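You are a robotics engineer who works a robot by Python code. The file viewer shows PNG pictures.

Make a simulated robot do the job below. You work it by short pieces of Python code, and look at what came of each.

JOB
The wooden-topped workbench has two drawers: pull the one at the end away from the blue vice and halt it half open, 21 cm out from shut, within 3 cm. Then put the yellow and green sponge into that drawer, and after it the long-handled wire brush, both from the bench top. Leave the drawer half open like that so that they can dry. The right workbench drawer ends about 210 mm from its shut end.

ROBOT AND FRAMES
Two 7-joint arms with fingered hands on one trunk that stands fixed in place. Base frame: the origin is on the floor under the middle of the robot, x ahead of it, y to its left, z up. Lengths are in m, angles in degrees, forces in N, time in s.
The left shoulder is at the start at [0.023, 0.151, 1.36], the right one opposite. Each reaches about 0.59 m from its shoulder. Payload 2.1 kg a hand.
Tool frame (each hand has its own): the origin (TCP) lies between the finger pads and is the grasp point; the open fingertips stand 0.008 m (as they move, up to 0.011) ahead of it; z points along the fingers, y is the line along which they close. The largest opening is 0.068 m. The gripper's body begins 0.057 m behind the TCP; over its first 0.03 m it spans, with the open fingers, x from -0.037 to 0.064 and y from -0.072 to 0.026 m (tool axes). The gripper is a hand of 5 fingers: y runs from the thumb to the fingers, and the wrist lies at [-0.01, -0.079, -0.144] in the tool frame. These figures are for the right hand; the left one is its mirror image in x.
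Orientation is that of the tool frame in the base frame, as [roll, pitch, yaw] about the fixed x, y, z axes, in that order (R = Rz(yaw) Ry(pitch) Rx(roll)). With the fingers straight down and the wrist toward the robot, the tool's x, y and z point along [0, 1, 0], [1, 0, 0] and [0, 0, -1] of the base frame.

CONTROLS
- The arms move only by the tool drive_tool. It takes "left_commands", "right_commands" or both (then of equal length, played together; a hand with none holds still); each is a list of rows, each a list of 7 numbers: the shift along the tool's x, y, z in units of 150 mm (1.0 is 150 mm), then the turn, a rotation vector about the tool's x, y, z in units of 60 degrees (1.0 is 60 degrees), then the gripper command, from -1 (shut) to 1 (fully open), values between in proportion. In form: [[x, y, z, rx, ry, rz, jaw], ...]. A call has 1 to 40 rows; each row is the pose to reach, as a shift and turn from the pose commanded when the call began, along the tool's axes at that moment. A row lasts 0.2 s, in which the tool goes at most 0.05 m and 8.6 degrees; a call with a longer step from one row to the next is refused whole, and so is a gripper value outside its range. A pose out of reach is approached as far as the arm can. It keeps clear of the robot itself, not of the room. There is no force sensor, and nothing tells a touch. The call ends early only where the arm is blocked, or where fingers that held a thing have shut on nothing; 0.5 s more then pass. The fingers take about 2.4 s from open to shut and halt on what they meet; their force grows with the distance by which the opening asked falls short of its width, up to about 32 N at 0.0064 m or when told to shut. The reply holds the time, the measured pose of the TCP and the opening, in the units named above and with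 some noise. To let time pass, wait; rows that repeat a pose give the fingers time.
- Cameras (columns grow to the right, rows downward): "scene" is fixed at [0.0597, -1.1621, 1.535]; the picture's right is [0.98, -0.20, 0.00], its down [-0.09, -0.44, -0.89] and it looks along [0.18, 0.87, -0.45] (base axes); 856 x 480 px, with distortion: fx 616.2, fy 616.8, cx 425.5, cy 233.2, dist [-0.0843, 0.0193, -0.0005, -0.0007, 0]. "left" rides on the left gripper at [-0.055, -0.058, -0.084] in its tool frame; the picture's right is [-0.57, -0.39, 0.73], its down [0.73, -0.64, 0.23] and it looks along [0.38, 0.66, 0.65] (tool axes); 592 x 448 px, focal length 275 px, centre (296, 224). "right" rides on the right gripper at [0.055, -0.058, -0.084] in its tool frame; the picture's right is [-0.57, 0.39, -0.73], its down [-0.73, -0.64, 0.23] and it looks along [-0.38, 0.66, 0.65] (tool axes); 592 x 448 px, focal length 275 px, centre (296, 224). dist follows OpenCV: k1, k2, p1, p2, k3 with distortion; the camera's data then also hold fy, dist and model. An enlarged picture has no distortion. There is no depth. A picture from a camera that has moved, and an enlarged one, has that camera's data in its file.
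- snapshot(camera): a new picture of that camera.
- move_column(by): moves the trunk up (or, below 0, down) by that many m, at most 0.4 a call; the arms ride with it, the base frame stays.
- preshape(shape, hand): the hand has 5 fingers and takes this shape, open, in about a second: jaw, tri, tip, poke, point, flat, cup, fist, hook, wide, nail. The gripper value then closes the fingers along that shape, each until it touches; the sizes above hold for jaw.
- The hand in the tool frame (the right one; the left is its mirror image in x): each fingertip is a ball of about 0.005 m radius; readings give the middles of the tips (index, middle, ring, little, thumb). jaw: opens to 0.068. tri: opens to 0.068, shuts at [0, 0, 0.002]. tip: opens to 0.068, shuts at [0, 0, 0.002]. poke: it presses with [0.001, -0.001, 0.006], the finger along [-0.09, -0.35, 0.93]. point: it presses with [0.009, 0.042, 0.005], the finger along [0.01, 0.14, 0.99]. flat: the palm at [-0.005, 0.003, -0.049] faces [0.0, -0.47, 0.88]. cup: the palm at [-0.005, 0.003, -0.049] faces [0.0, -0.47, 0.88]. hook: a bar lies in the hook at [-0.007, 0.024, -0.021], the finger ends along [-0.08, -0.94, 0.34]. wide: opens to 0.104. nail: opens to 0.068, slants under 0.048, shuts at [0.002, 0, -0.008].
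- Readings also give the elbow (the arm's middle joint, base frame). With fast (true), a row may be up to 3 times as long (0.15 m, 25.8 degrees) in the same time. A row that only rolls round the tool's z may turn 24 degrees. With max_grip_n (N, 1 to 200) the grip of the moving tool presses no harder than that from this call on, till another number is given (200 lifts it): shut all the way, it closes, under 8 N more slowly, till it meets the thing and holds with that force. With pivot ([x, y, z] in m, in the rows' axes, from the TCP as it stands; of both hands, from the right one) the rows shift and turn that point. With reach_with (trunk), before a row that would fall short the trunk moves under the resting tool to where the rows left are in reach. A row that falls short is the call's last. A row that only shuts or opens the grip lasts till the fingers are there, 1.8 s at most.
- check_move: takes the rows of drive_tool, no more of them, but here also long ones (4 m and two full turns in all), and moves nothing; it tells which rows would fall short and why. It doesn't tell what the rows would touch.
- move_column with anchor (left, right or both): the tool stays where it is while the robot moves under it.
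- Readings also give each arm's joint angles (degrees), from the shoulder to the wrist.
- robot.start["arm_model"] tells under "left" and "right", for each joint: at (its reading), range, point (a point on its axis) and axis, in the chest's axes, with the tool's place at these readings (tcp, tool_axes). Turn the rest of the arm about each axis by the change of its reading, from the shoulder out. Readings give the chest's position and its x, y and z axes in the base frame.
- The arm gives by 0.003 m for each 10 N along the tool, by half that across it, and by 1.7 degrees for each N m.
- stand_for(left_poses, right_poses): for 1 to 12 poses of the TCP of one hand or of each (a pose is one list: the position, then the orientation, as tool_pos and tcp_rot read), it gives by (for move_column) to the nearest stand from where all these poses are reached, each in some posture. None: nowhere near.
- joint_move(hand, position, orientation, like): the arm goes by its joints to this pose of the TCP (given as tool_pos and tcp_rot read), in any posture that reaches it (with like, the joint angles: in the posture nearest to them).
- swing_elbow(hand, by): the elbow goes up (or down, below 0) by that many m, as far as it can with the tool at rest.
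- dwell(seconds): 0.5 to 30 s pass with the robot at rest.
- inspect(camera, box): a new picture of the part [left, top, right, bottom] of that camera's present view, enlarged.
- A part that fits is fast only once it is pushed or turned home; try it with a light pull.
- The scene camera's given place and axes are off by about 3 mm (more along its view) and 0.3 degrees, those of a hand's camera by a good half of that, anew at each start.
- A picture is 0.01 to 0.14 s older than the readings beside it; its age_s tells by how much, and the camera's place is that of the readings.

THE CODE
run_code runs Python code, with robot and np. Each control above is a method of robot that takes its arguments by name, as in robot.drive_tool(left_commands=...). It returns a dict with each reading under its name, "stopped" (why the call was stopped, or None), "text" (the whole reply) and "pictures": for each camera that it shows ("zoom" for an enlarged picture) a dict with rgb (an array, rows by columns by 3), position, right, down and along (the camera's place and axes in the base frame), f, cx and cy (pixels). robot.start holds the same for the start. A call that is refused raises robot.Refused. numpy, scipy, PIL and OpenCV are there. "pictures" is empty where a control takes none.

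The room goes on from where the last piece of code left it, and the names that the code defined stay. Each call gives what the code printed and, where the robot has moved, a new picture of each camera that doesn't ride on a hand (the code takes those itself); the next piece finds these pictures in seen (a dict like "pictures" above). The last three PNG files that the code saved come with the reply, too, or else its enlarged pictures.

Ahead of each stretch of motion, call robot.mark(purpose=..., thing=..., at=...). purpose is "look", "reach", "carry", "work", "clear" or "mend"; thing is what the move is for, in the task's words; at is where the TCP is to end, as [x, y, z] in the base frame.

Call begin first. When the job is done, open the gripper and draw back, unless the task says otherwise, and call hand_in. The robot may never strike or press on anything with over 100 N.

Request:
begin()

```text
The code runs in /workdir/runs/start0.
time: 0.0
left_tool_pos: [0.2973, -0.0357, 1.2124]
left_tcp_rot: [-179.9, -0.1, 90.0]
left_opening: 0.0677
left_shape: jaw
left_fingertips: [[-0.0046, 0.038, 0.002], [0.0067, 0.0386, 0.0031], [0.0175, 0.0393, 0.0006], [0.028, 0.0368, -0.0128], [0.0001, -0.039, 0.0007]]
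left_joint angles: [67.7, 9.7, -70.0, 118.1, 35.0, -115.6, 83.7]
left_elbow: [0.2269, 0.1627, 1.2805]
right_tool_pos: [0.2367, -0.2525, 1.1604]
right_tcp_rot: [-179.8, 0.0, 90.1]
right_opening: 0.0681
right_shape: jaw
right_fingertips: [[0.0039, 0.038, 0.0025], [-0.0068, 0.0385, 0.0024], [-0.0176, 0.0386, 0.0004], [-0.0286, 0.0369, -0.0121], [-0.0002, -0.038, 0.0014]]
right_joint angles: [-31.1, 50.7, 31.6, 143.8, 47.7, -78.5, 25.8]
right_elbow: [-0.0268, -0.3276, 1.2402]
trunk travel left (down, up): [-0.599, 0.305]
chest position: [0.0057, -0.0025, 1.359]
chest axes: [[0.9999, 0.0, -0.0168], [0.0, 1.0, 0.0016], [0.0168, -0.0016, 0.9999]]
at 0 s; pictures: scene
```

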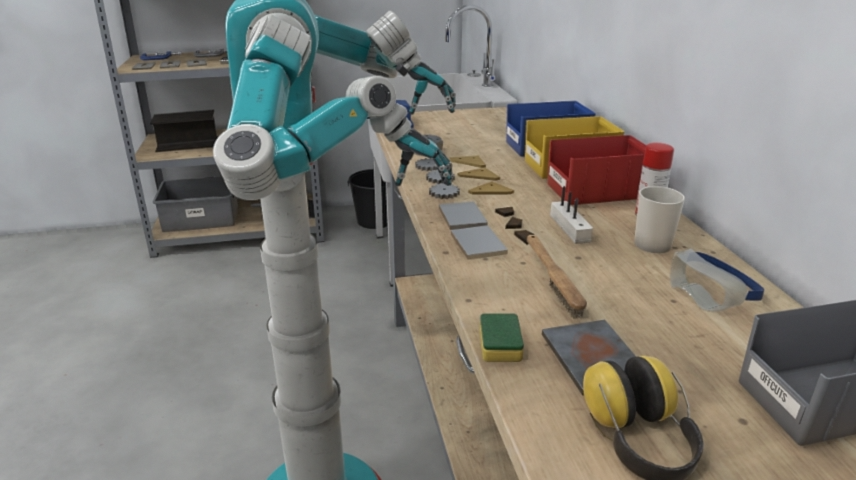

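```python
from PIL import Image
import json
print({k:v for k,v in robot.start.items() if k not in('pictures','text')})
for c in ['left','right']:
    r=robot.snapshot(camera=c)
    p=r['pictures'][c]
    print({k:v for k,v in p.items() if k!='rgb'})
    Image.fromarray(p['rgb']).resize((1184,896),Image.LANCZOS).save(c+'.png')
    globals()['p0_'+c]=p
p=robot.start['pictures']['scene']
print({k:v for k,v in p.items() if k!='rgb'})
Image.fromarray(p['rgb']).resize((1712,960),Image.LANCZOS).save('s.png')
```

```text
{'stopped': None, 'time': 0.0, 'left_tool_pos': [0.2973, -0.0357, 1.2124], 'left_tcp_rot': [-179.9, -0.1, 90.0], 'left_opening': 0.0677, 'left_shape': 'jaw', 'left_fingertips': [[-0.0046, 0.038, 0.002], [0.0067, 0.0386, 0.0031], [0.0175, 0.0393, 0.0006], [0.028, 0.0368, -0.0128], [0.0001, -0.039, 0.0007]], 'left_joint angles': [67.7, 9.7, -70.0, 118.1, 35.0, -115.6, 83.7], 'left_elbow': [0.2269, 0.1627, 1.2805], 'right_tool_pos': [0.2367, -0.2525, 1.1604], 'right_tcp_rot': [-179.8, 0.0, 90.1], 'right_opening': 0.0681, 'right_shape': 'jaw', 'right_fingertips': [[0.0039, 0.038, 0.0025], [-0.0068, 0.0385, 0.0024], [-0.0176, 0.0386, 0.0004], [-0.0286, 0.0369, -0.0121], [-0.0002, -0.038, 0.0014]], 'right_joint angles': [-31.1, 50.7, 31.6, 143.8, 47.7, -78.5, 25.8], 'right_elbow': [-0.0268, -0.3276, 1.2402], 'trunk travel left (down, up)': [-0.599, 0.305], 'chest position': [0.0057, -0.0025, 1.359], 'chest axes': [[0.9999, 0.0, -0.0168], [0.0, 1.0, 0.0016], [0.0168, -0.0016, 0.9999]], 'arm_model': {'left': {'at': [67.71, 9.67, -70.04, 118.07, 35.0, -115.61, 83.66], 'range': [[-66.0, 170.0], [-23.0, 147.0], [-147.0, 147.0], [2.0, 144.0], [-164.0, 164.0], [-115.0, 115.0], [-172.0, 172.0]], 'point': [[0.0164, 0.0939, 0.0001], [0.0164, 0.1531, 0.0], [0.0762, 0.164, -0.0244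], [0.2228, 0.1661, -0.0747], [0.2344, 0.101, -0.0539], [0.2087, -0.0218, 0.0013], [0.2426, -0.0218, -0.042]], 'axis': [[0.0, -1.0, 0.0016], [0.3769, 0.0015, 0.9263], [-0.9131, -0.1673, 0.3718], [-0.3011, -0.338, -0.8917], [0.1872, 0.8959, -0.4029], [-0.783, -0.1116, -0.6119], [-0.6158, 0.0004, 0.7879]], 'slides': [False, False, False, False, False, False, False], 'tcp': [0.2905, -0.0318, -0.1411], 'tool_axes': [[-0.0006, 1.0, -0.001], [0.9998, 0.0006, 0.0176], [0.0176, -0.001, -0.9998]]}, 'right': {'at': [-31.11, 50.69, 31.61, 143.82, 47.73, -78.46, 25.82], 'range': [[-66.0, 170.0], [-23.0, 147.0], [-147.0, 147.0], [2.0, 144.0], [-164.0, 164.0], [-115.0, 115.0], [-172.0, 172.0]], 'point': [[0.0164, -0.0894, 0.0004], [0.0163, -0.1486, 0.0005], [-0.005, -0.1994, -0.0351], [-0.031, -0.3262, -0.1202], [0.0361, -0.3169, -0.1053], [0.1481, -0.2581, -0.0526], [0.182, -0.2582, -0.0959]], 'axis': [[0.0, -1.0, 0.0016], [-0.8575, 0.0009, 0.5144], [-0.3259, -0.7747, -0.542], [-0.1105, -0.5381, 0.8356], [0.8173, 0.4292, 0.3845], [0.3442, -0.8987, 0.2717], [0.6163, -0.0021, -0.7875]], 'slides': [False, False, False, False, False, False, False], 'tcp': [0.2299, -0.2486, -0.195], 'tool_axes': [[-0.0013, 1.0, -0.0036], [0.9998, 0.0013, 0.0182], [0.0183, -0.0036, -0.9998]]}}}
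{'position': array([ 0.2402, -0.0906,  1.297 ]), 'right': array([-0.3888, -0.5648, -0.7279]), 'down': array([-0.6413,  0.7332, -0.2264]), 'along': array([ 0.6615,  0.3788, -0.6472]), 'f': 275.0, 'cx': 296.0, 'cy': 224.0, 'age_s': 0.042}
{'position': array([ 0.1783, -0.1984,  1.243 ]), 'right': array([ 0.3884, -0.5642,  0.7287]), 'down': array([-0.6385, -0.7349, -0.2286]), 'along': array([ 0.6645, -0.3765, -0.6457]), 'f': 275.0, 'cx': 296.0, 'cy': 224.0, 'age_s': 0.05}
{'position': array([ 0.0597, -1.1621,  1.535 ]), 'right': array([ 0.9798, -0.2001,  0.    ]), 'down': array([-0.0909, -0.4449, -0.8909]), 'along': array([ 0.1783,  0.8729, -0.4541]), 'f': 616.2, 'cx': 425.5, 'cy': 233.2, 'fy': 616.8, 'dist': array([-0.0843,  0.0193, -0.0005, -0.0007,  0.    ]), 'model': 'radial', 'age_s': 0.033}
at 0 s; pictures: left.png, right.png, s.png
```

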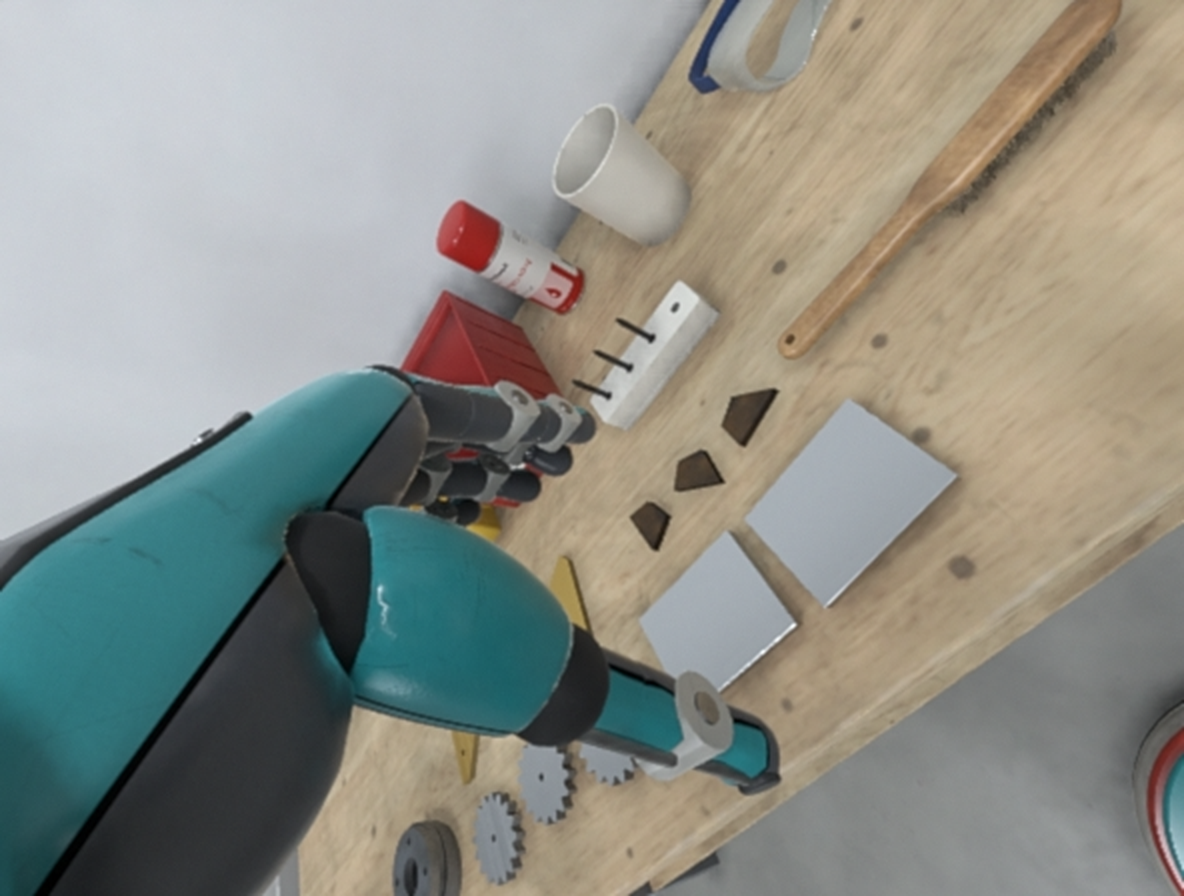

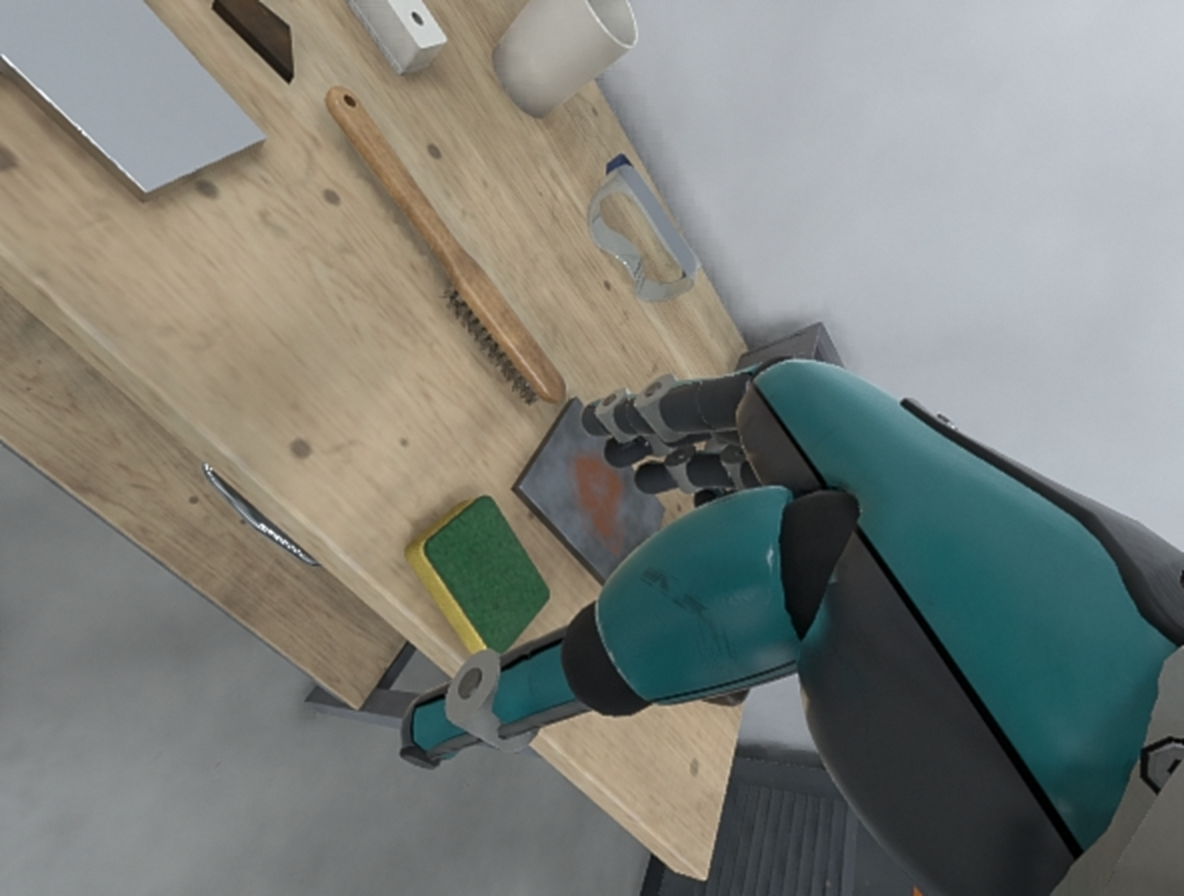

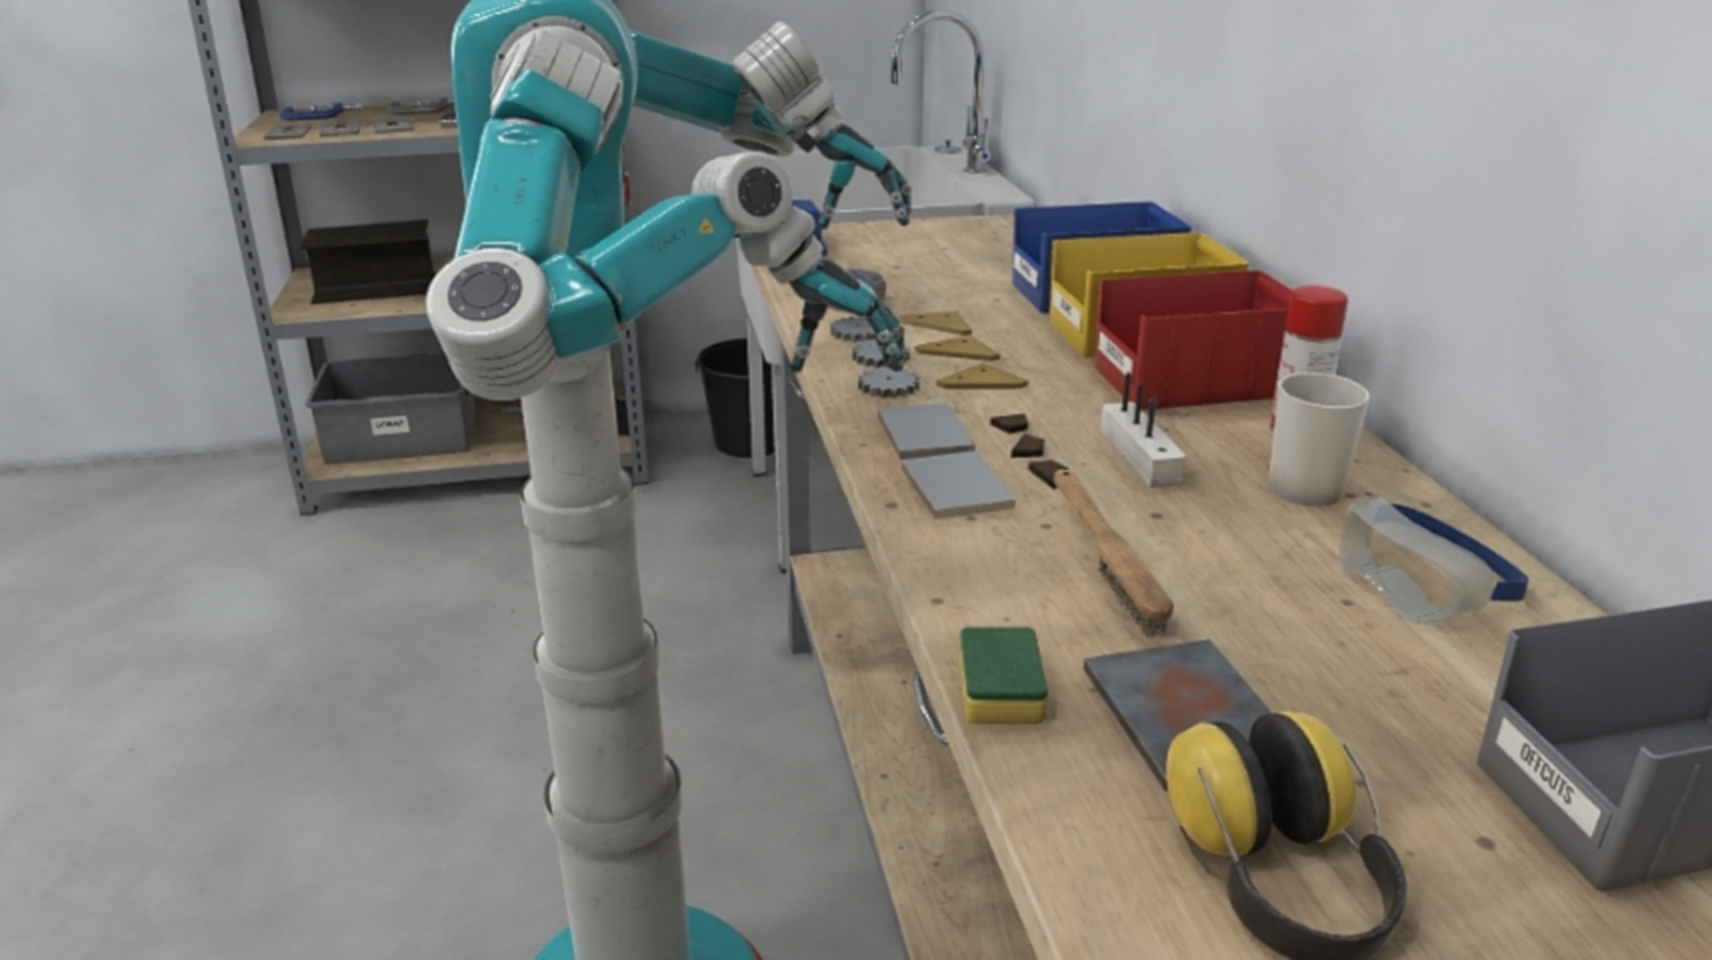

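```python
import cv2
from scipy.spatial.transform import Rotation as Rot
def ray(p,u,v):
    f=p['f'];fy=p.get('fy',f)
    K=np.array([[f,0,p['cx']],[0,fy,p['cy']],[0,0,1.]])
    d=np.array(p.get('dist',np.zeros(5)),float)
    x,y=cv2.undistortPoints(np.array([[[u,v]]],float),K,d)[0,0]
    r=x*np.array(p['right'])+y*np.array(p['down'])+np.array(p['along'])
    return np.array(p['position']),r/np.linalg.norm(r)
def proj(p,X):
    X=np.atleast_2d(np.array(X,float))-p['position']
    c=np.stack([X@p['right'],X@p['down'],X@p['along']],1)
    f=p['f'];fy=p.get('fy',f)
    K=np.array([[f,0,p['cx']],[0,fy,p['cy']],[0,0,1.]])
    d=np.array(p.get('dist',np.zeros(5)),float)
    return cv2.projectPoints(c,np.zeros(3),np.zeros(3),K,d)[0][:,0]
def tri(*obs):
    A=np.zeros((3,3));b=np.zeros(3);R=[ray(*o) for o in obs]
    for o,d in R:
        M=np.eye(3)-np.outer(d,d);A+=M;b+=M@o
    X=np.linalg.solve(A,b)
    return X.round(4),[round(float(np.linalg.norm(np.cross(X-o,d))),4) for o,d in R]
def onplane(p,u,v,val,ax=2):
    o,d=ray(p,u,v);return (o+d*(val-o[ax])/d[ax]).round(4)
def zoom(cam,box,name):
    r=robot.inspect(camera=cam,box=box);p=r['pictures']['zoom']
    Image.fromarray(p['rgb']).save(name+'.png');print(name,p['rgb'].shape,{k:v for k,v in p.items() if k in('f','cx','cy')})
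    return p
zs1=zoom('scene',[430,290,590,390],'zs1')
zr1=zoom('right',[80,205,290,345],'zr1')
zs2=zoom('scene',[440,200,640,330],'zs2')
```

```text
zs1 (479, 856, 3) {'f': 2899.6, 'cx': 25.4, 'cy': -267.2}
zr1 (448, 592, 3) {'f': 775.1, 'cx': 608.9, 'cy': 80.2}
zs2 (479, 856, 3) {'f': 2244.1, 'cx': 5.6, 'cy': 121.9}
at 0 s; pictures: zs1.png, zr1.png, zs2.png
```

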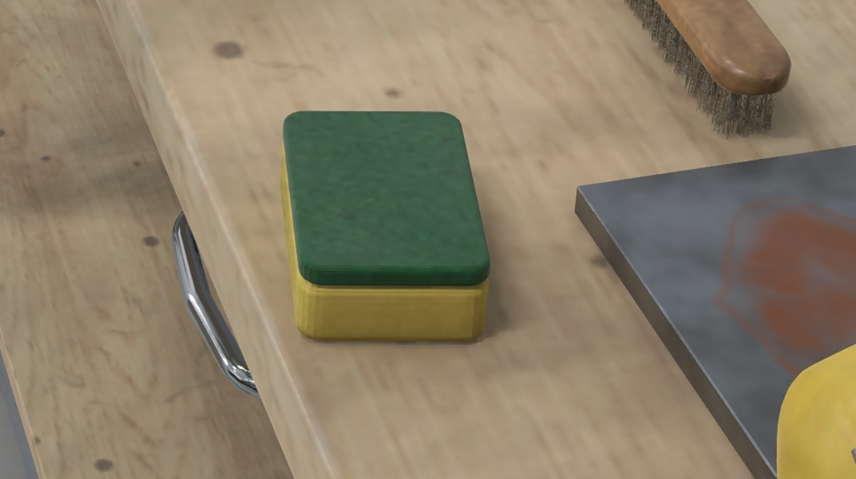

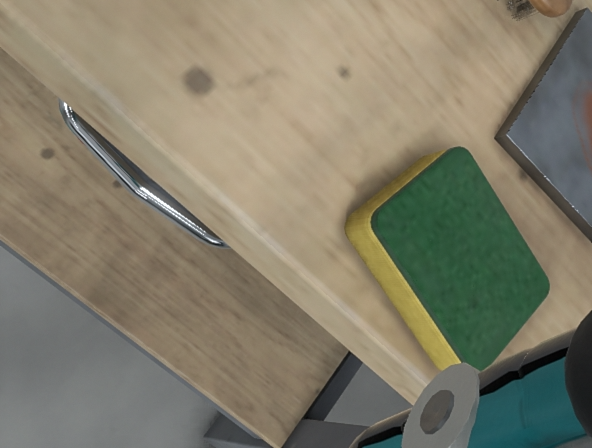

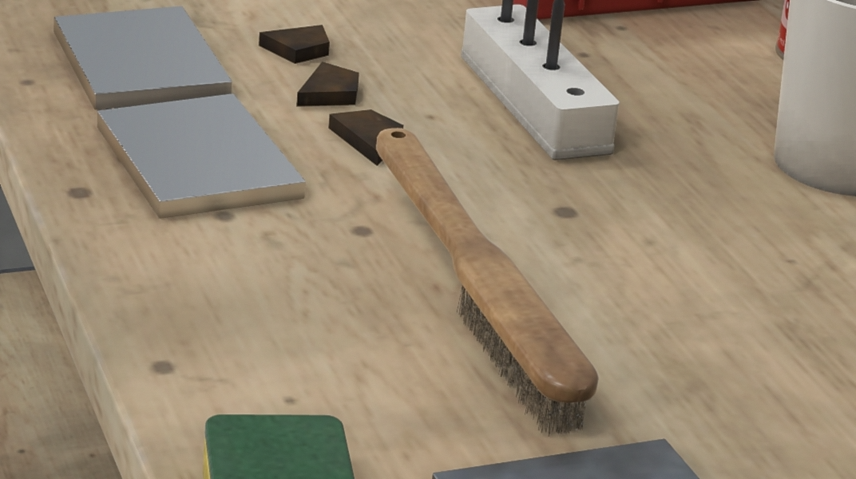

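```python
zr2=zoom('right',[130,30,330,215],'zr2')
zl2=zoom('left',[370,0,592,190],'zl2')
print('knot1',tri((zs1,228,49),(zr1,198,80)))
print('knot2',tri((zs1,392,92),(zr1,344,72)))
print('plate corner',tri((zs1,579,187),(zr1,506,135)))
print('handle mid',tri((zs1,192,297),(zr1,140,190)))
print('sponge far-left top corner',tri((zs1,287,115),(zr1,372,217)))
print('sponge far-right top corner',tri((zs1,457,116),(zr1,461,148)))
print('sponge near-right top corner',tri((zs1,485,265),(zr1,549,288)))
```

```text
zr2 (448, 592, 3) {'f': 665.8, 'cx': 455.8, 'cy': 469.8}
zl2 (448, 592, 3) {'f': 648.3, 'cx': -105.9, 'cy': 528.2}
knot1 (array([ 0.3331, -0.2243,  0.8968]), [0.0008, 0.0008])
knot2 (array([ 0.3879, -0.2667,  0.8969]), [0.0006, 0.0006])
plate corner (array([ 0.4298, -0.3546,  0.908 ]), [0.0006, 0.0006])
handle mid (array([ 0.3134, -0.2537,  0.7992]), [0.0006, 0.0006])
sponge far-left top corner (array([ 0.3301, -0.3148,  0.9264]), [0.0008, 0.0008])
sponge far-right top corner (array([ 0.3899, -0.3294,  0.9271]), [0.0014, 0.0014])
sponge near-right top corner (array([ 0.37  , -0.4169,  0.9286]), [0.0008, 0.0008])
at 0 s; pictures: zr2.png, zl2.png
```

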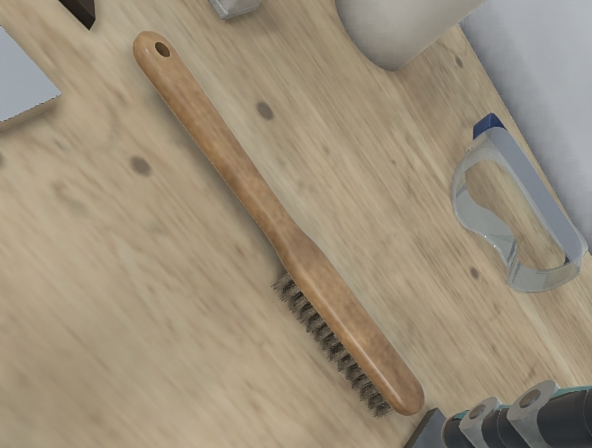

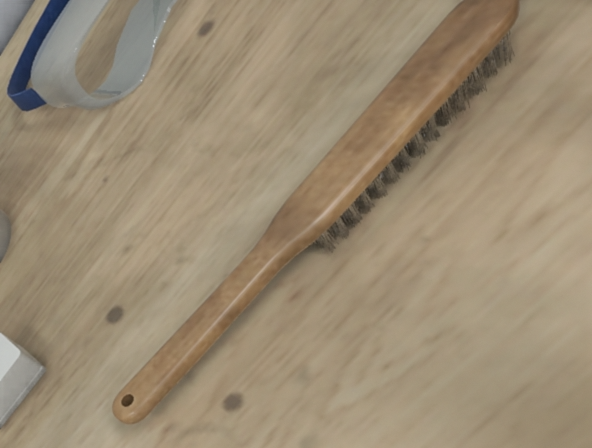

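```python
print('hole',tri((zs2,398,134),(zr2,162,49),(zl2,127,400)))
print('knotA',tri((zs2,361,231),(zr2,140,166),(zl2,233,402)))
print('knotB',tri((zs2,565,212),(zr2,265,110),(zl2,114,314)))
def ortho(p,z,xr,yr,res=0.001):
    xs=np.arange(xr[1],xr[0],-res);ys=np.arange(yr[1],yr[0],-res)
    X,Y=np.meshgrid(xs,ys,indexing='ij')
    P=np.stack([X.ravel(),Y.ravel(),np.full(X.size,z)],1)
    uv=proj(p,P).reshape(X.shape+(2,)).astype(np.float32)
    im=cv2.remap(np.ascontiguousarray(p['rgb']),uv[...,0],uv[...,1],cv2.INTER_CUBIC)
    im[((P-p['position'])@p['along']).reshape(X.shape)<0]=0
    for x in np.arange(np.ceil(xr[0]*20)/20,xr[1],.05):
        r=int(round((xr[1]-x)/res));cv2.line(im,(0,r),(im.shape[1],r),(255,0,0),1);cv2.putText(im,'%.2f'%x,(2,r-2),0,.4,(0,0,255),1)
    for y in np.arange(np.ceil(yr[0]*20)/20,yr[1],.05):
        c=int(round((yr[1]-y)/res));cv2.line(im,(c,0),(c,im.shape[0]),(255,0,0),1);cv2.putText(im,'%.2f'%y,(c+2,12),0,.4,(0,0,255),1)
    return im
ps0=robot.start['pictures']['scene']
Image.fromarray(np.vstack([ortho(p,0.897,(0.25,0.6),(-0.6,0.2),0.0007) for p in (ps0,p0_right,p0_left)])).save('o1.png')
Image.fromarray(np.vstack([ortho(p,0.93,(0.28,0.56),(-0.46,0.0),0.0005) for p in (zs2,zr2,zl2)])).save('o2.png')
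zs3=zoom('scene',[420,320,510,385],'zs3')
```

```text
hole (array([ 0.5117, -0.0757,  0.9377]), [0.002, 0.0024, 0.0024])
knotA (array([ 0.4788, -0.1127,  0.8978]), [0.0021, 0.0024, 0.0026])
knotB (array([ 0.6029, -0.1151,  0.8977]), [0.0014, 0.0028, 0.0026])
zs3 (479, 856, 3) {'f': 4476.4, 'cx': 138.8, 'cy': -631.1}
at 0 s; pictures: o1.png, o2.png, zs3.png
```

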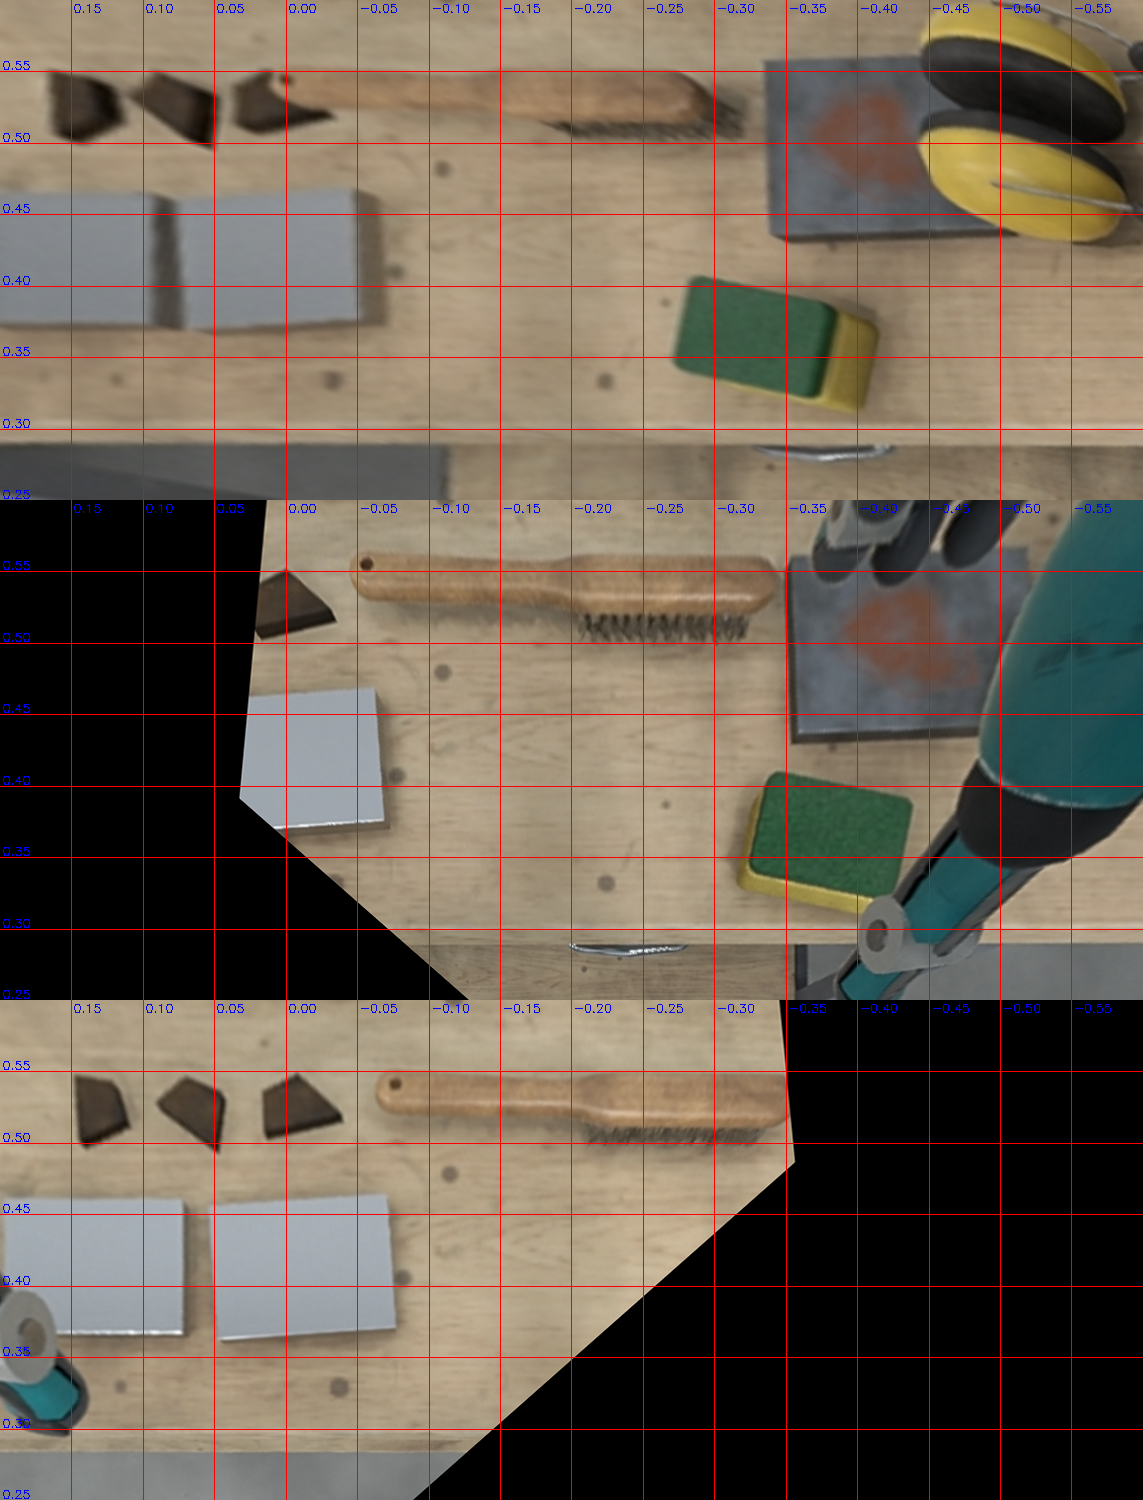

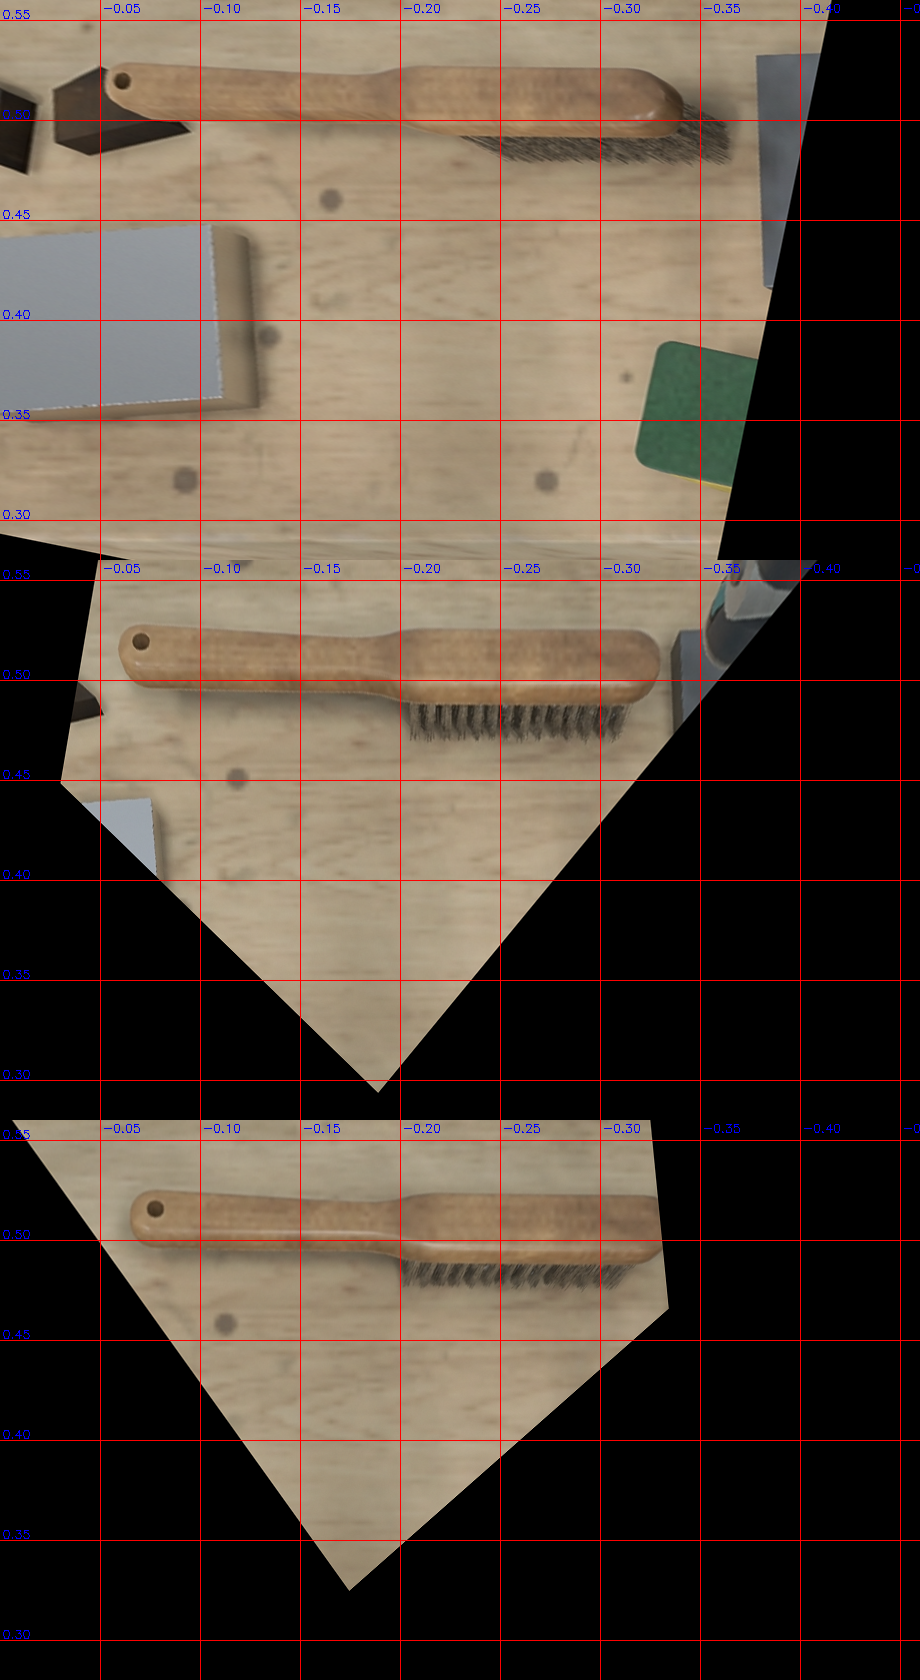

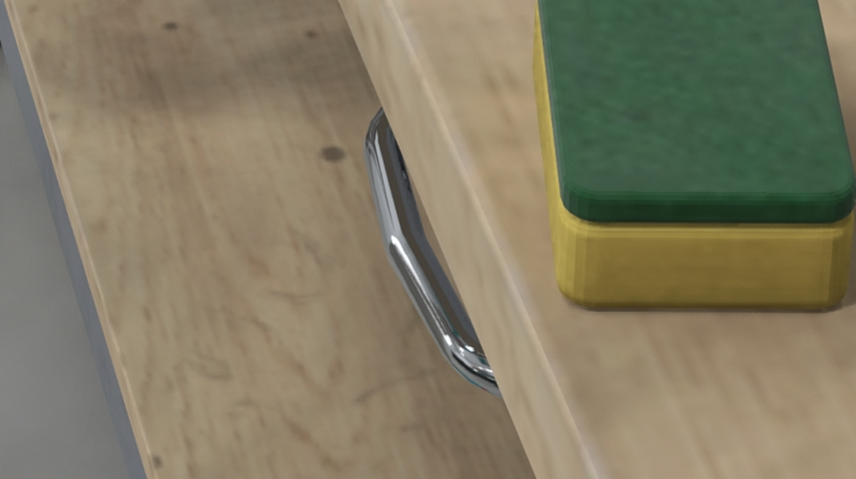

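```python
zh=zoom('scene',[350,70,480,200],'zh')
zr3=zoom('right',[85,220,175,295],'zr3')
def Rtool(pitch,yaw=0,roll=0):
    # pitch: tool z below the horizontal (90 = straight down); yaw about base z
    a=np.radians(pitch)
    z=np.array([np.cos(a),0,-np.sin(a)]);x=np.array([0,1.,0]);y=np.cross(z,x)
    return Rot.from_euler('z',yaw,degrees=True).as_matrix()@np.stack([x,y,z],1)@Rot.from_euler('z',roll,degrees=True).as_matrix()
def rpy(R): return Rot.from_matrix(R).as_euler('xyz',degrees=True).round(2).tolist()
def pose(p,R): return list(map(float,p))+rpy(R)
P={'h0':pose([0.316,-0.254,0.80],Rtool(20)),'h1':pose([0.106,-0.254,0.80],Rtool(20)),'h2':pose([0.07,-0.254,0.81],Rtool(20)),
'sp':pose([0.35,-0.366,0.91],Rtool(90,-12)),'br':pose([0.507,-0.22,0.93],Rtool(75)),'br90':pose([0.507,-0.22,0.93],Rtool(90)),'d1':pose([0.24,-0.33,0.77],Rtool(90)),'d2':pose([0.19,-0.27,0.79],Rtool(80))}
for k,v in P.items():
    print(k,robot.stand_for(right_poses=[v])['text'][:200])
print(robot.stand_for(right_poses=list(P.values()))['text'][:300])
```

```text
zh (479, 856, 3) {'f': 2254.7, 'cx': 466.6, 'cy': 600.3}
zr3 (448, 592, 3) {'f': 1642.4, 'cx': 1287.6, 'cy': 23.9}
h0 by: -0.3
h1 by: -0.3
h2 by: -0.3
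sp by: -0.2
br by: -0.3
br90 by: -0.3
d1 by: -0.2
d2 by: -0.2
by: -0.3
at 0 s; pictures: scene, zh.png, zr3.png
```

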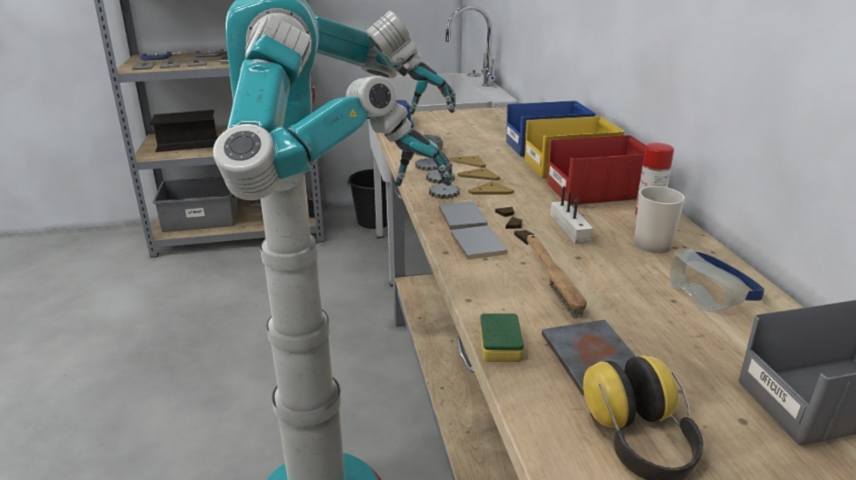

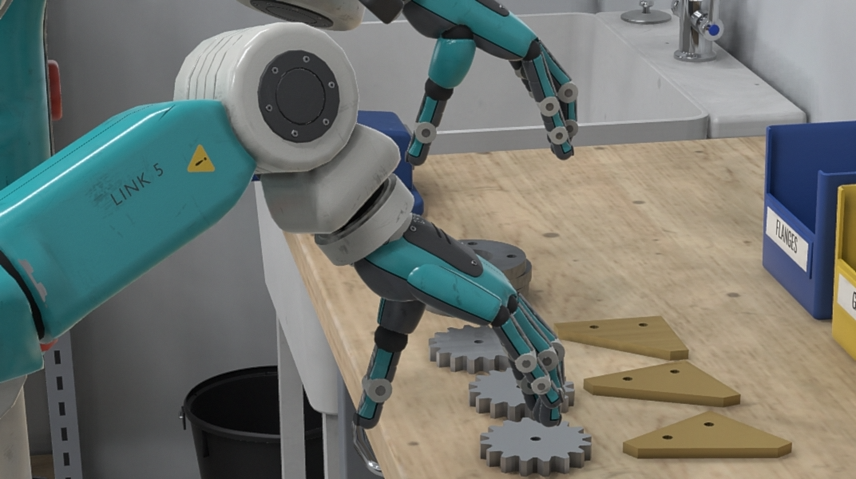

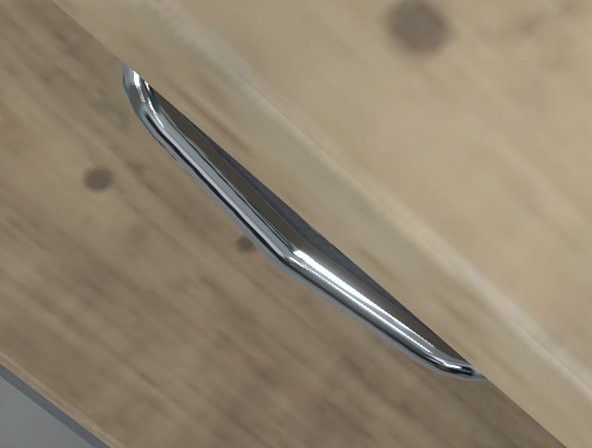

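```python
for a,b in [((385,145),(147,107)),((412,250),(297,248)),((465,352),(447,362))]:
    print(tri((zs3,*a),(zr3,*b)))
from scipy.optimize import least_squares
AM=robot.start['arm_model']
C0=np.array(robot.start['chest position']);CA=np.array(robot.start['chest axes']).T
def fk(q,hand='right',cz=C0[2]):
    m=AM[hand];R=np.eye(3);t=np.zeros(3);pts=[]
    for i in range(7):
        p=np.array(m['point'][i]);a=np.array(m['axis'][i]);a=a/np.linalg.norm(a)
        pts.append(R@p+t)
        Ri=Rot.from_rotvec(a*np.radians(q[i]-m['at'][i])).as_matrix()
        t=t+R@(p-Ri@p);R=R@Ri
    C=np.array([C0[0],C0[1],cz])
    return CA@(R@np.array(m['tcp'])+t)+C, CA@R@np.array(m['tool_axes']).T,[CA@p+C for p in pts]
q0=np.array(robot.start['right_joint angles']);print(fk(q0))
def ik(p,R,qs,cz,hand='right'):
    rg=np.array(AM[hand]['range'])
    def f(q):
        a,b,_=fk(q,hand,cz)
        return np.r_[(a-p)*1000,Rot.from_matrix(b@R.T).as_rotvec()*200,(q-qs)*0.01]
    s=least_squares(f,np.clip(qs,rg[:,0]+1.01,rg[:,1]-1.01),bounds=(rg[:,0]+1,rg[:,1]-1))
    return s.x,np.linalg.norm(s.fun[:6])
from scipy.spatial.transform import Slerp
def sim(wps,cz,q):
    p,R,_=fk(q,'right',cz)
    for name,p1,R1 in wps:
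        p1=np.array(p1);sl=Slerp([0,1],Rot.from_matrix([R,R1]));em=0
        for s in np.linspace(0,1,7)[1:]:
            q,e=ik(p+(p1-p)*s,sl(s).as_matrix(),q,cz);em=max(em,e)
        pts=fk(q,'right',cz)[2]
        print(name,q.round(0),'err',round(em,1),'elbow',pts[3].round(3),'wrist',pts[5].round(3))
        p,R=p1,R1
W=[('pre',[0.26,-0.254,0.81],Rtool(20)),('h0',[0.316,-0.254,0.80],Rtool(20)),('h1',[0.106,-0.254,0.80],Rtool(20)),('h2',[0.07,-0.254,0.81],Rtool(20)),('up',[0.1,-0.3,0.93],Rtool(50)),('spu',[0.35,-0.366,0.98],Rtool(90,-12)),
('sp',[0.35,-0.366,0.91],Rtool(90,-12)),('d1',[0.24,-0.33,0.77],Rtool(90)),('u',[0.24,-0.3,0.97],Rtool(90)),('br',[0.507,-0.22,0.93],Rtool(80)),('br90',[0.507,-0.22,0.93],Rtool(90)),('u',[0.24,-0.3,0.97],Rtool(90)),('d2',[0.22,-0.27,0.79],Rtool(90))]
for dz in(-0.22,-0.25):
    print(dz);sim(W,C0[2]+dz,q0)
```

```text
(array([ 0.3208, -0.2069,  0.7936]), [0.0024, 0.0024])
(array([ 0.3174, -0.2533,  0.7947]), [0.0012, 0.0012])
(array([ 0.3194, -0.2985,  0.797 ]), [0.0012, 0.0012])
(array([ 0.23227815, -0.25097511,  1.15968982]), array([[-1.15512445e-03,  1.00000665e+00,  9.48428900e-04],
       [ 1.00000371e+00,  1.06537809e-03, -2.94161323e-03],
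       [-2.91823022e-03,  8.49906661e-04, -1.00001157e+00]]), [array([ 0.02210508, -0.09190064,  1.3589814 ]), array([ 0.02200677, -0.1511008 ,  1.35898833]), array([ 1.21665363e-04, -2.01851092e-01,  1.32367215e+00]), array([-0.02727849, -0.32852765,  1.23882486]), array([ 0.04006815, -0.31925784,  1.25260043]), array([ 0.1529561 , -0.26055126,  1.30348755]), array([ 0.18610102, -0.26063012,  1.25960394])])
-0.22
pre [-21.  21.  -0.  66.  15.  61.   9.] err 0.3 elbow [-0.029 -0.228  0.939] wrist [ 0.098 -0.264  0.785]
h0 [-4. 20. -4. 49. 13. 62. 11.] err 0.0 elbow [ 0.031 -0.223  0.931] wrist [ 0.154 -0.264  0.775]
h1 [-41.  18.   2.  60.  15.  88.  10.] err 0.0 elbow [-0.099 -0.221  0.969] wrist [-0.056 -0.264  0.775]
h2 [-47.  18.   3.  60.  15.  93.  11.] err 0.0 elbow [-0.116 -0.219  0.982] wrist [-0.092 -0.264  0.785]
up [-65.  -5.  58. 128. -50.  46.  90.] err 0.0 elbow [-0.173 -0.153  1.037] wrist [-0.053 -0.31   0.989]
spu [  30.   35.   24.   94. -152.   98.  171.] err 0.0 elbow [ 0.128 -0.284  1.   ] wrist [ 0.27  -0.359  1.124]
sp [  21.   30.   26.   89. -153.   84.  167.] err 0.0 elbow [ 0.107 -0.268  0.974] wrist [ 0.27  -0.359  1.054]
d1 [ -12.   15.   35.   94. -138.   61.  142.] err 0.0 elbow [-0.004 -0.223  0.933] wrist [ 0.161 -0.34   0.914]
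u [   3.   26.   43.  134. -135.  113.  171.] err 0.0 elbow [ 0.049 -0.262  0.951] wrist [ 0.161 -0.31   1.114]
br [  53.   14.   -2.   52. -163.   59.  171.] err 2.6 elbow [ 0.206 -0.202  1.029] wrist [ 0.405 -0.233  1.058]
br90 [  67.   13.   -7.   31. -163.   60.  171.] err 2.6 elbow [ 0.227 -0.197  1.075] wrist [ 0.428 -0.23   1.074]
u [   4.   25.   43.  134. -136.  114.  170.] err 4.5 elbow [ 0.052 -0.259  0.95 ] wrist [ 0.161 -0.31   1.114]
d2 [ -18.    0.   36.  115. -149.   68.  145.] err 0.0 elbow [-0.028 -0.168  0.926] wrist [ 0.141 -0.28   0.934]
-0.25
pre [-27.  20.   5.  81.  14.  52.   9.] err 2.6 elbow [-0.052 -0.229  0.917] wrist [ 0.098 -0.264  0.785]
h0 [-12.  20.   1.  68.  12.  51.  10.] err 0.0 elbow [ 0.001 -0.227  0.904] wrist [ 0.154 -0.264  0.775]
h1 [-51.  17.   8.  77.  13.  80.  11.] err 0.0 elbow [-0.125 -0.218  0.96 ] wrist [-0.056 -0.264  0.775]
h2 [-57.  16.   9.  76.  13.  86.  12.] err 0.0 elbow [-0.141 -0.216  0.976] wrist [-0.092 -0.264  0.785]
up [-65.  -7.  65. 134. -52.  48. 100.] err 0.0 elbow [-0.174 -0.148  1.009] wrist [-0.053 -0.31   0.989]
spu [  37.   36.   23.   94. -153.  104.  171.] err 0.0 elbow [ 0.141 -0.288  0.984] wrist [ 0.27  -0.359  1.124]
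sp [  25.   31.   27.   92. -154.   91.  168.] err 0.0 elbow [ 0.118 -0.272  0.952] wrist [ 0.27  -0.359  1.054]
d1 [ -11.   14.   39.  102. -140.   70.  144.] err 0.0 elbow [-0.002 -0.219  0.901] wrist [ 0.161 -0.34   0.914]
u [   6.   29.   45.  133. -130.  114.  171.] err 16.8 elbow [ 0.055 -0.274  0.929] wrist [ 0.156 -0.317  1.1  ]
br [  56.   14.   -1.   56. -163.   65.  171.] err 6.5 elbow [ 0.21  -0.204  1.008] wrist [ 0.405 -0.235  1.057]
br90 [  69.   14.   -7.   34. -163.   66.  171.] err 4.9 elbow [ 0.23  -0.2    1.055] wrist [ 0.429 -0.232  1.074]
u [   6.   29.   45.  133. -130.  114.  171.] err 16.8 elbow [ 0.055 -0.274  0.929] wrist [ 0.156 -0.317  1.1  ]
d2 [ -18.    2.   36.  122. -148.   75.  150.] err 0.7 elbow [-0.029 -0.174  0.896] wrist [ 0.141 -0.28   0.934]
at 0 s; pictures: none, as the robot has not moved
```

```python
robot.mark(purpose='reach',thing='right workbench drawer handle',at=[0.317,-0.254,0.797])
last=robot.move_column(by=-0.23)
print(last['text'])
def cur(r=None):
    r=r or last
    return np.array(r['right_tool_pos']),Rot.from_euler('xyz',r['right_tcp_rot'],degrees=True).as_matrix()
cp,cR=cur()
cj=1.0
def mkrows(poses):
    return [list(map(float,np.r_[cR.T@(np.array(p)-cp)/0.15,Rot.from_matrix(cR.T@R).as_rotvec(degrees=True)/60,j])) for p,R,j in poses]
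def line(p1,R1,j1=None,step=0.03,ang=7.5,p0=None,R0=None,j0=None,n=None):
    p0=cp if p0 is None else np.array(p0);R0=cR if R0 is None else R0;j0=cj if j0 is None else j0;j1=j0 if j1 is None else j1
    p1=np.array(p1,float)
    n=n or int(max(1,np.ceil(np.linalg.norm(p1-p0)/step),np.ceil(np.degrees(Rot.from_matrix(R0.T@R1).magnitude())/ang)))
    sl=Slerp([0,1],Rot.from_matrix([R0,R1]))
    return [(p0+(p1-p0)*s,sl(s).as_matrix(),j0+(j1-j0)*s) for s in np.linspace(0,1,n+1)[1:]]
def show(r):
    print({k:v for k,v in r.items() if k.startswith('right') or k in('stopped','time','chest position','left_tool_pos')})
def go(poses,**kw):
    global last,cp,cR,cj
    last=robot.drive_tool(right_commands=mkrows(poses),**kw)
    cp,cR,cj=np.array(poses[-1][0]),poses[-1][1],poses[-1][2]
    show(last);print('cmd',cp.round(4),rpy(cR),'err',(cur()[0]-cp).round(4))
    t=last['text'];i=t.find('time:')
    if i>0: print(t[:i])
    return last
def chk(poses): print(robot.check_move(right_commands=mkrows(poses))['text'])
pl=line([0.24,-0.254,0.805],Rtool(20),0.4)
chk(pl+line([0.318,-0.254,0.797],Rtool(20),p0=pl[-1][0],R0=pl[-1][1])+line([0.07,-0.254,0.797],Rtool(20),p0=[0.318,-0.254,0.797],R0=pl[-1][1]))
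```

```text
time: 3.3
left_tool_pos: [0.2977, -0.0361, 0.9851]
left_tcp_rot: [-179.9, -0.1, 90.0]
left_opening: 0.0677
left_shape: jaw
left_fingertips: [[-0.0046, 0.038, 0.002], [0.0067, 0.0386, 0.0031], [0.0175, 0.0393, 0.0006], [0.028, 0.0368, -0.0128], [0.0001, -0.039, 0.0007]]
left_joint angles: [75.7, 10.2, -74.0, 121.4, 40.3, -115.8, 90.8]
left_elbow: [0.2479, 0.1659, 1.0647]
right_tool_pos: [0.2371, -0.2522, 0.9206]
right_tcp_rot: [-177.8, 0.0, 90.1]
right_opening: 0.0681
right_shape: jaw
right_fingertips: [[0.0039, 0.038, 0.0025], [-0.0068, 0.0385, 0.0024], [-0.0176, 0.0386, 0.0004], [-0.0286, 0.0369, -0.0121], [-0.0002, -0.038, 0.0014]]
right_joint angles: [-28.6, 46.9, 32.8, 144.8, 47.9, -81.2, 22.7]
right_elbow: [-0.0214, -0.3194, 0.9989]
trunk travel left (down, up): [-0.369, 0.535]
chest position: [0.0205, -0.0019, 1.1287]
chest axes: [[0.9969, 0.0001, -0.0786], [0.0, 1.0, 0.0016], [0.0786, -0.0016, 0.9969]]
right hand would fall short: row 1 (row 1: joint 4 at its end (1 is at the shoulder); short by 0.005 m and 4.0 degrees; another posture of the arm reaches the last pose; with reach_with the robot looks for a place from which the rows are in reach)
right fingertips at the last pose, as now bent (base frame): [[0.084, -0.25, 0.833], [0.085, -0.261, 0.833], [0.082, -0.272, 0.834], [0.07, -0.282, 0.837], [0.056, -0.254, 0.761]]
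at 3 s; pictures: scene
```

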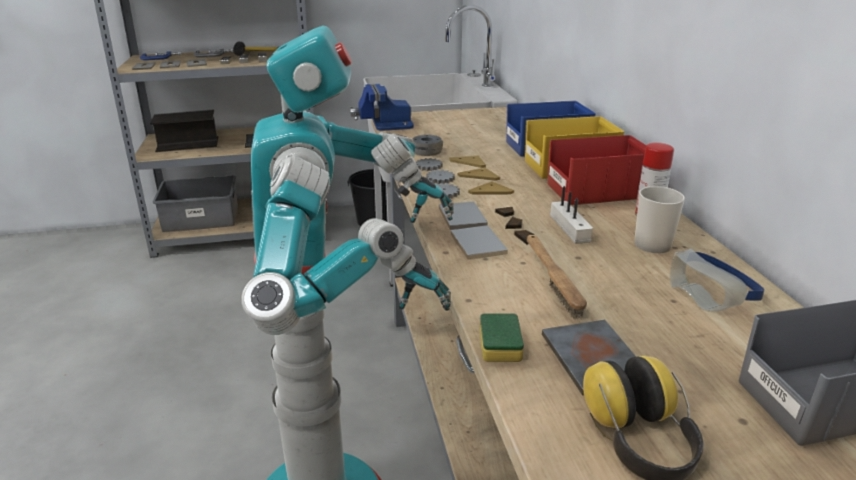

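```python
def setchest(r=None):
    global C0,CA
    r=r or last
    C0=np.array(r['chest position']);CA=np.array(r['chest axes']).T
setchest()
def snap(cam,name=None,sc=2):
    r=robot.snapshot(camera=cam);p=r['pictures'][cam]
    h,w=p['rgb'].shape[:2]
    Image.fromarray(p['rgb']).resize((w*sc,h*sc),Image.LANCZOS).save((name or cam)+'.png');return p
pr1=snap('right');pl1=snap('left')
q=np.array(last['right_joint angles'])
print(fk(q,'right',C0[2])[0])
N=11
pl=[]
for s in np.linspace(0,1,N+1)[1:]:
    a=np.interp(s,[0,1/N,2/N,1],[88,88,83,20])
    z=0.9206+(0.80-0.9206)*(1-(1-s)**1.6)
    pl.append((np.array([0.237+0.013*s**3,-0.2525,z]),Rtool(a),1-0.6*s))
chk(pl)
chk(pl+line([0.318,-0.254,0.797],Rtool(20),p0=pl[-1][0],R0=pl[-1][1])+line([0.07,-0.254,0.797],Rtool(20),p0=[0.318,-0.254,0.797],R0=pl[-1][1]))
for p,R,j in pl:
    q,e=ik(p,R,q,C0[2]);print(q.round(),round(e,1))
```

```text
[ 0.23477294 -0.25048767  0.92155412]
every row is in reach
right fingertips at the last pose, as now bent (base frame): [[0.264, -0.248, 0.835], [0.265, -0.259, 0.835], [0.262, -0.27, 0.836], [0.25, -0.28, 0.839], [0.236, -0.252, 0.763]]
every row is in reach
right fingertips at the last pose, as now bent (base frame): [[0.084, -0.25, 0.833], [0.085, -0.261, 0.833], [0.082, -0.272, 0.834], [0.07, -0.282, 0.837], [0.056, -0.254, 0.761]]
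[-33.  43.  31. 143.  42. -72.  19.] 0.6
[-37.  36.  29. 142.  37. -62.  15.] 0.0
[-41.  30.  27. 139.  33. -48.   9.] 0.0
[-44.  26.  24. 134.  32. -33.   4.] 0.0
[-45.  25.  20. 128.  31. -17.   1.] 0.0
[-45.  25.  16. 120.  30.  -2.  -1.] 0.0
[-44.  26.  11. 112.  28.  13.  -0.] 0.0
[-40.  26.   7. 102.  26.  26.   1.] 0.0
[-35.  25.   3.  92.  23.  39.   3.] 0.0
[-29.  24.   0.  81.  21.  52.   5.] 0.0
[-23.  22.  -2.  70.  19.  64.   6.] 0.0
at 3 s; pictures: scene, right.png, left.png
```

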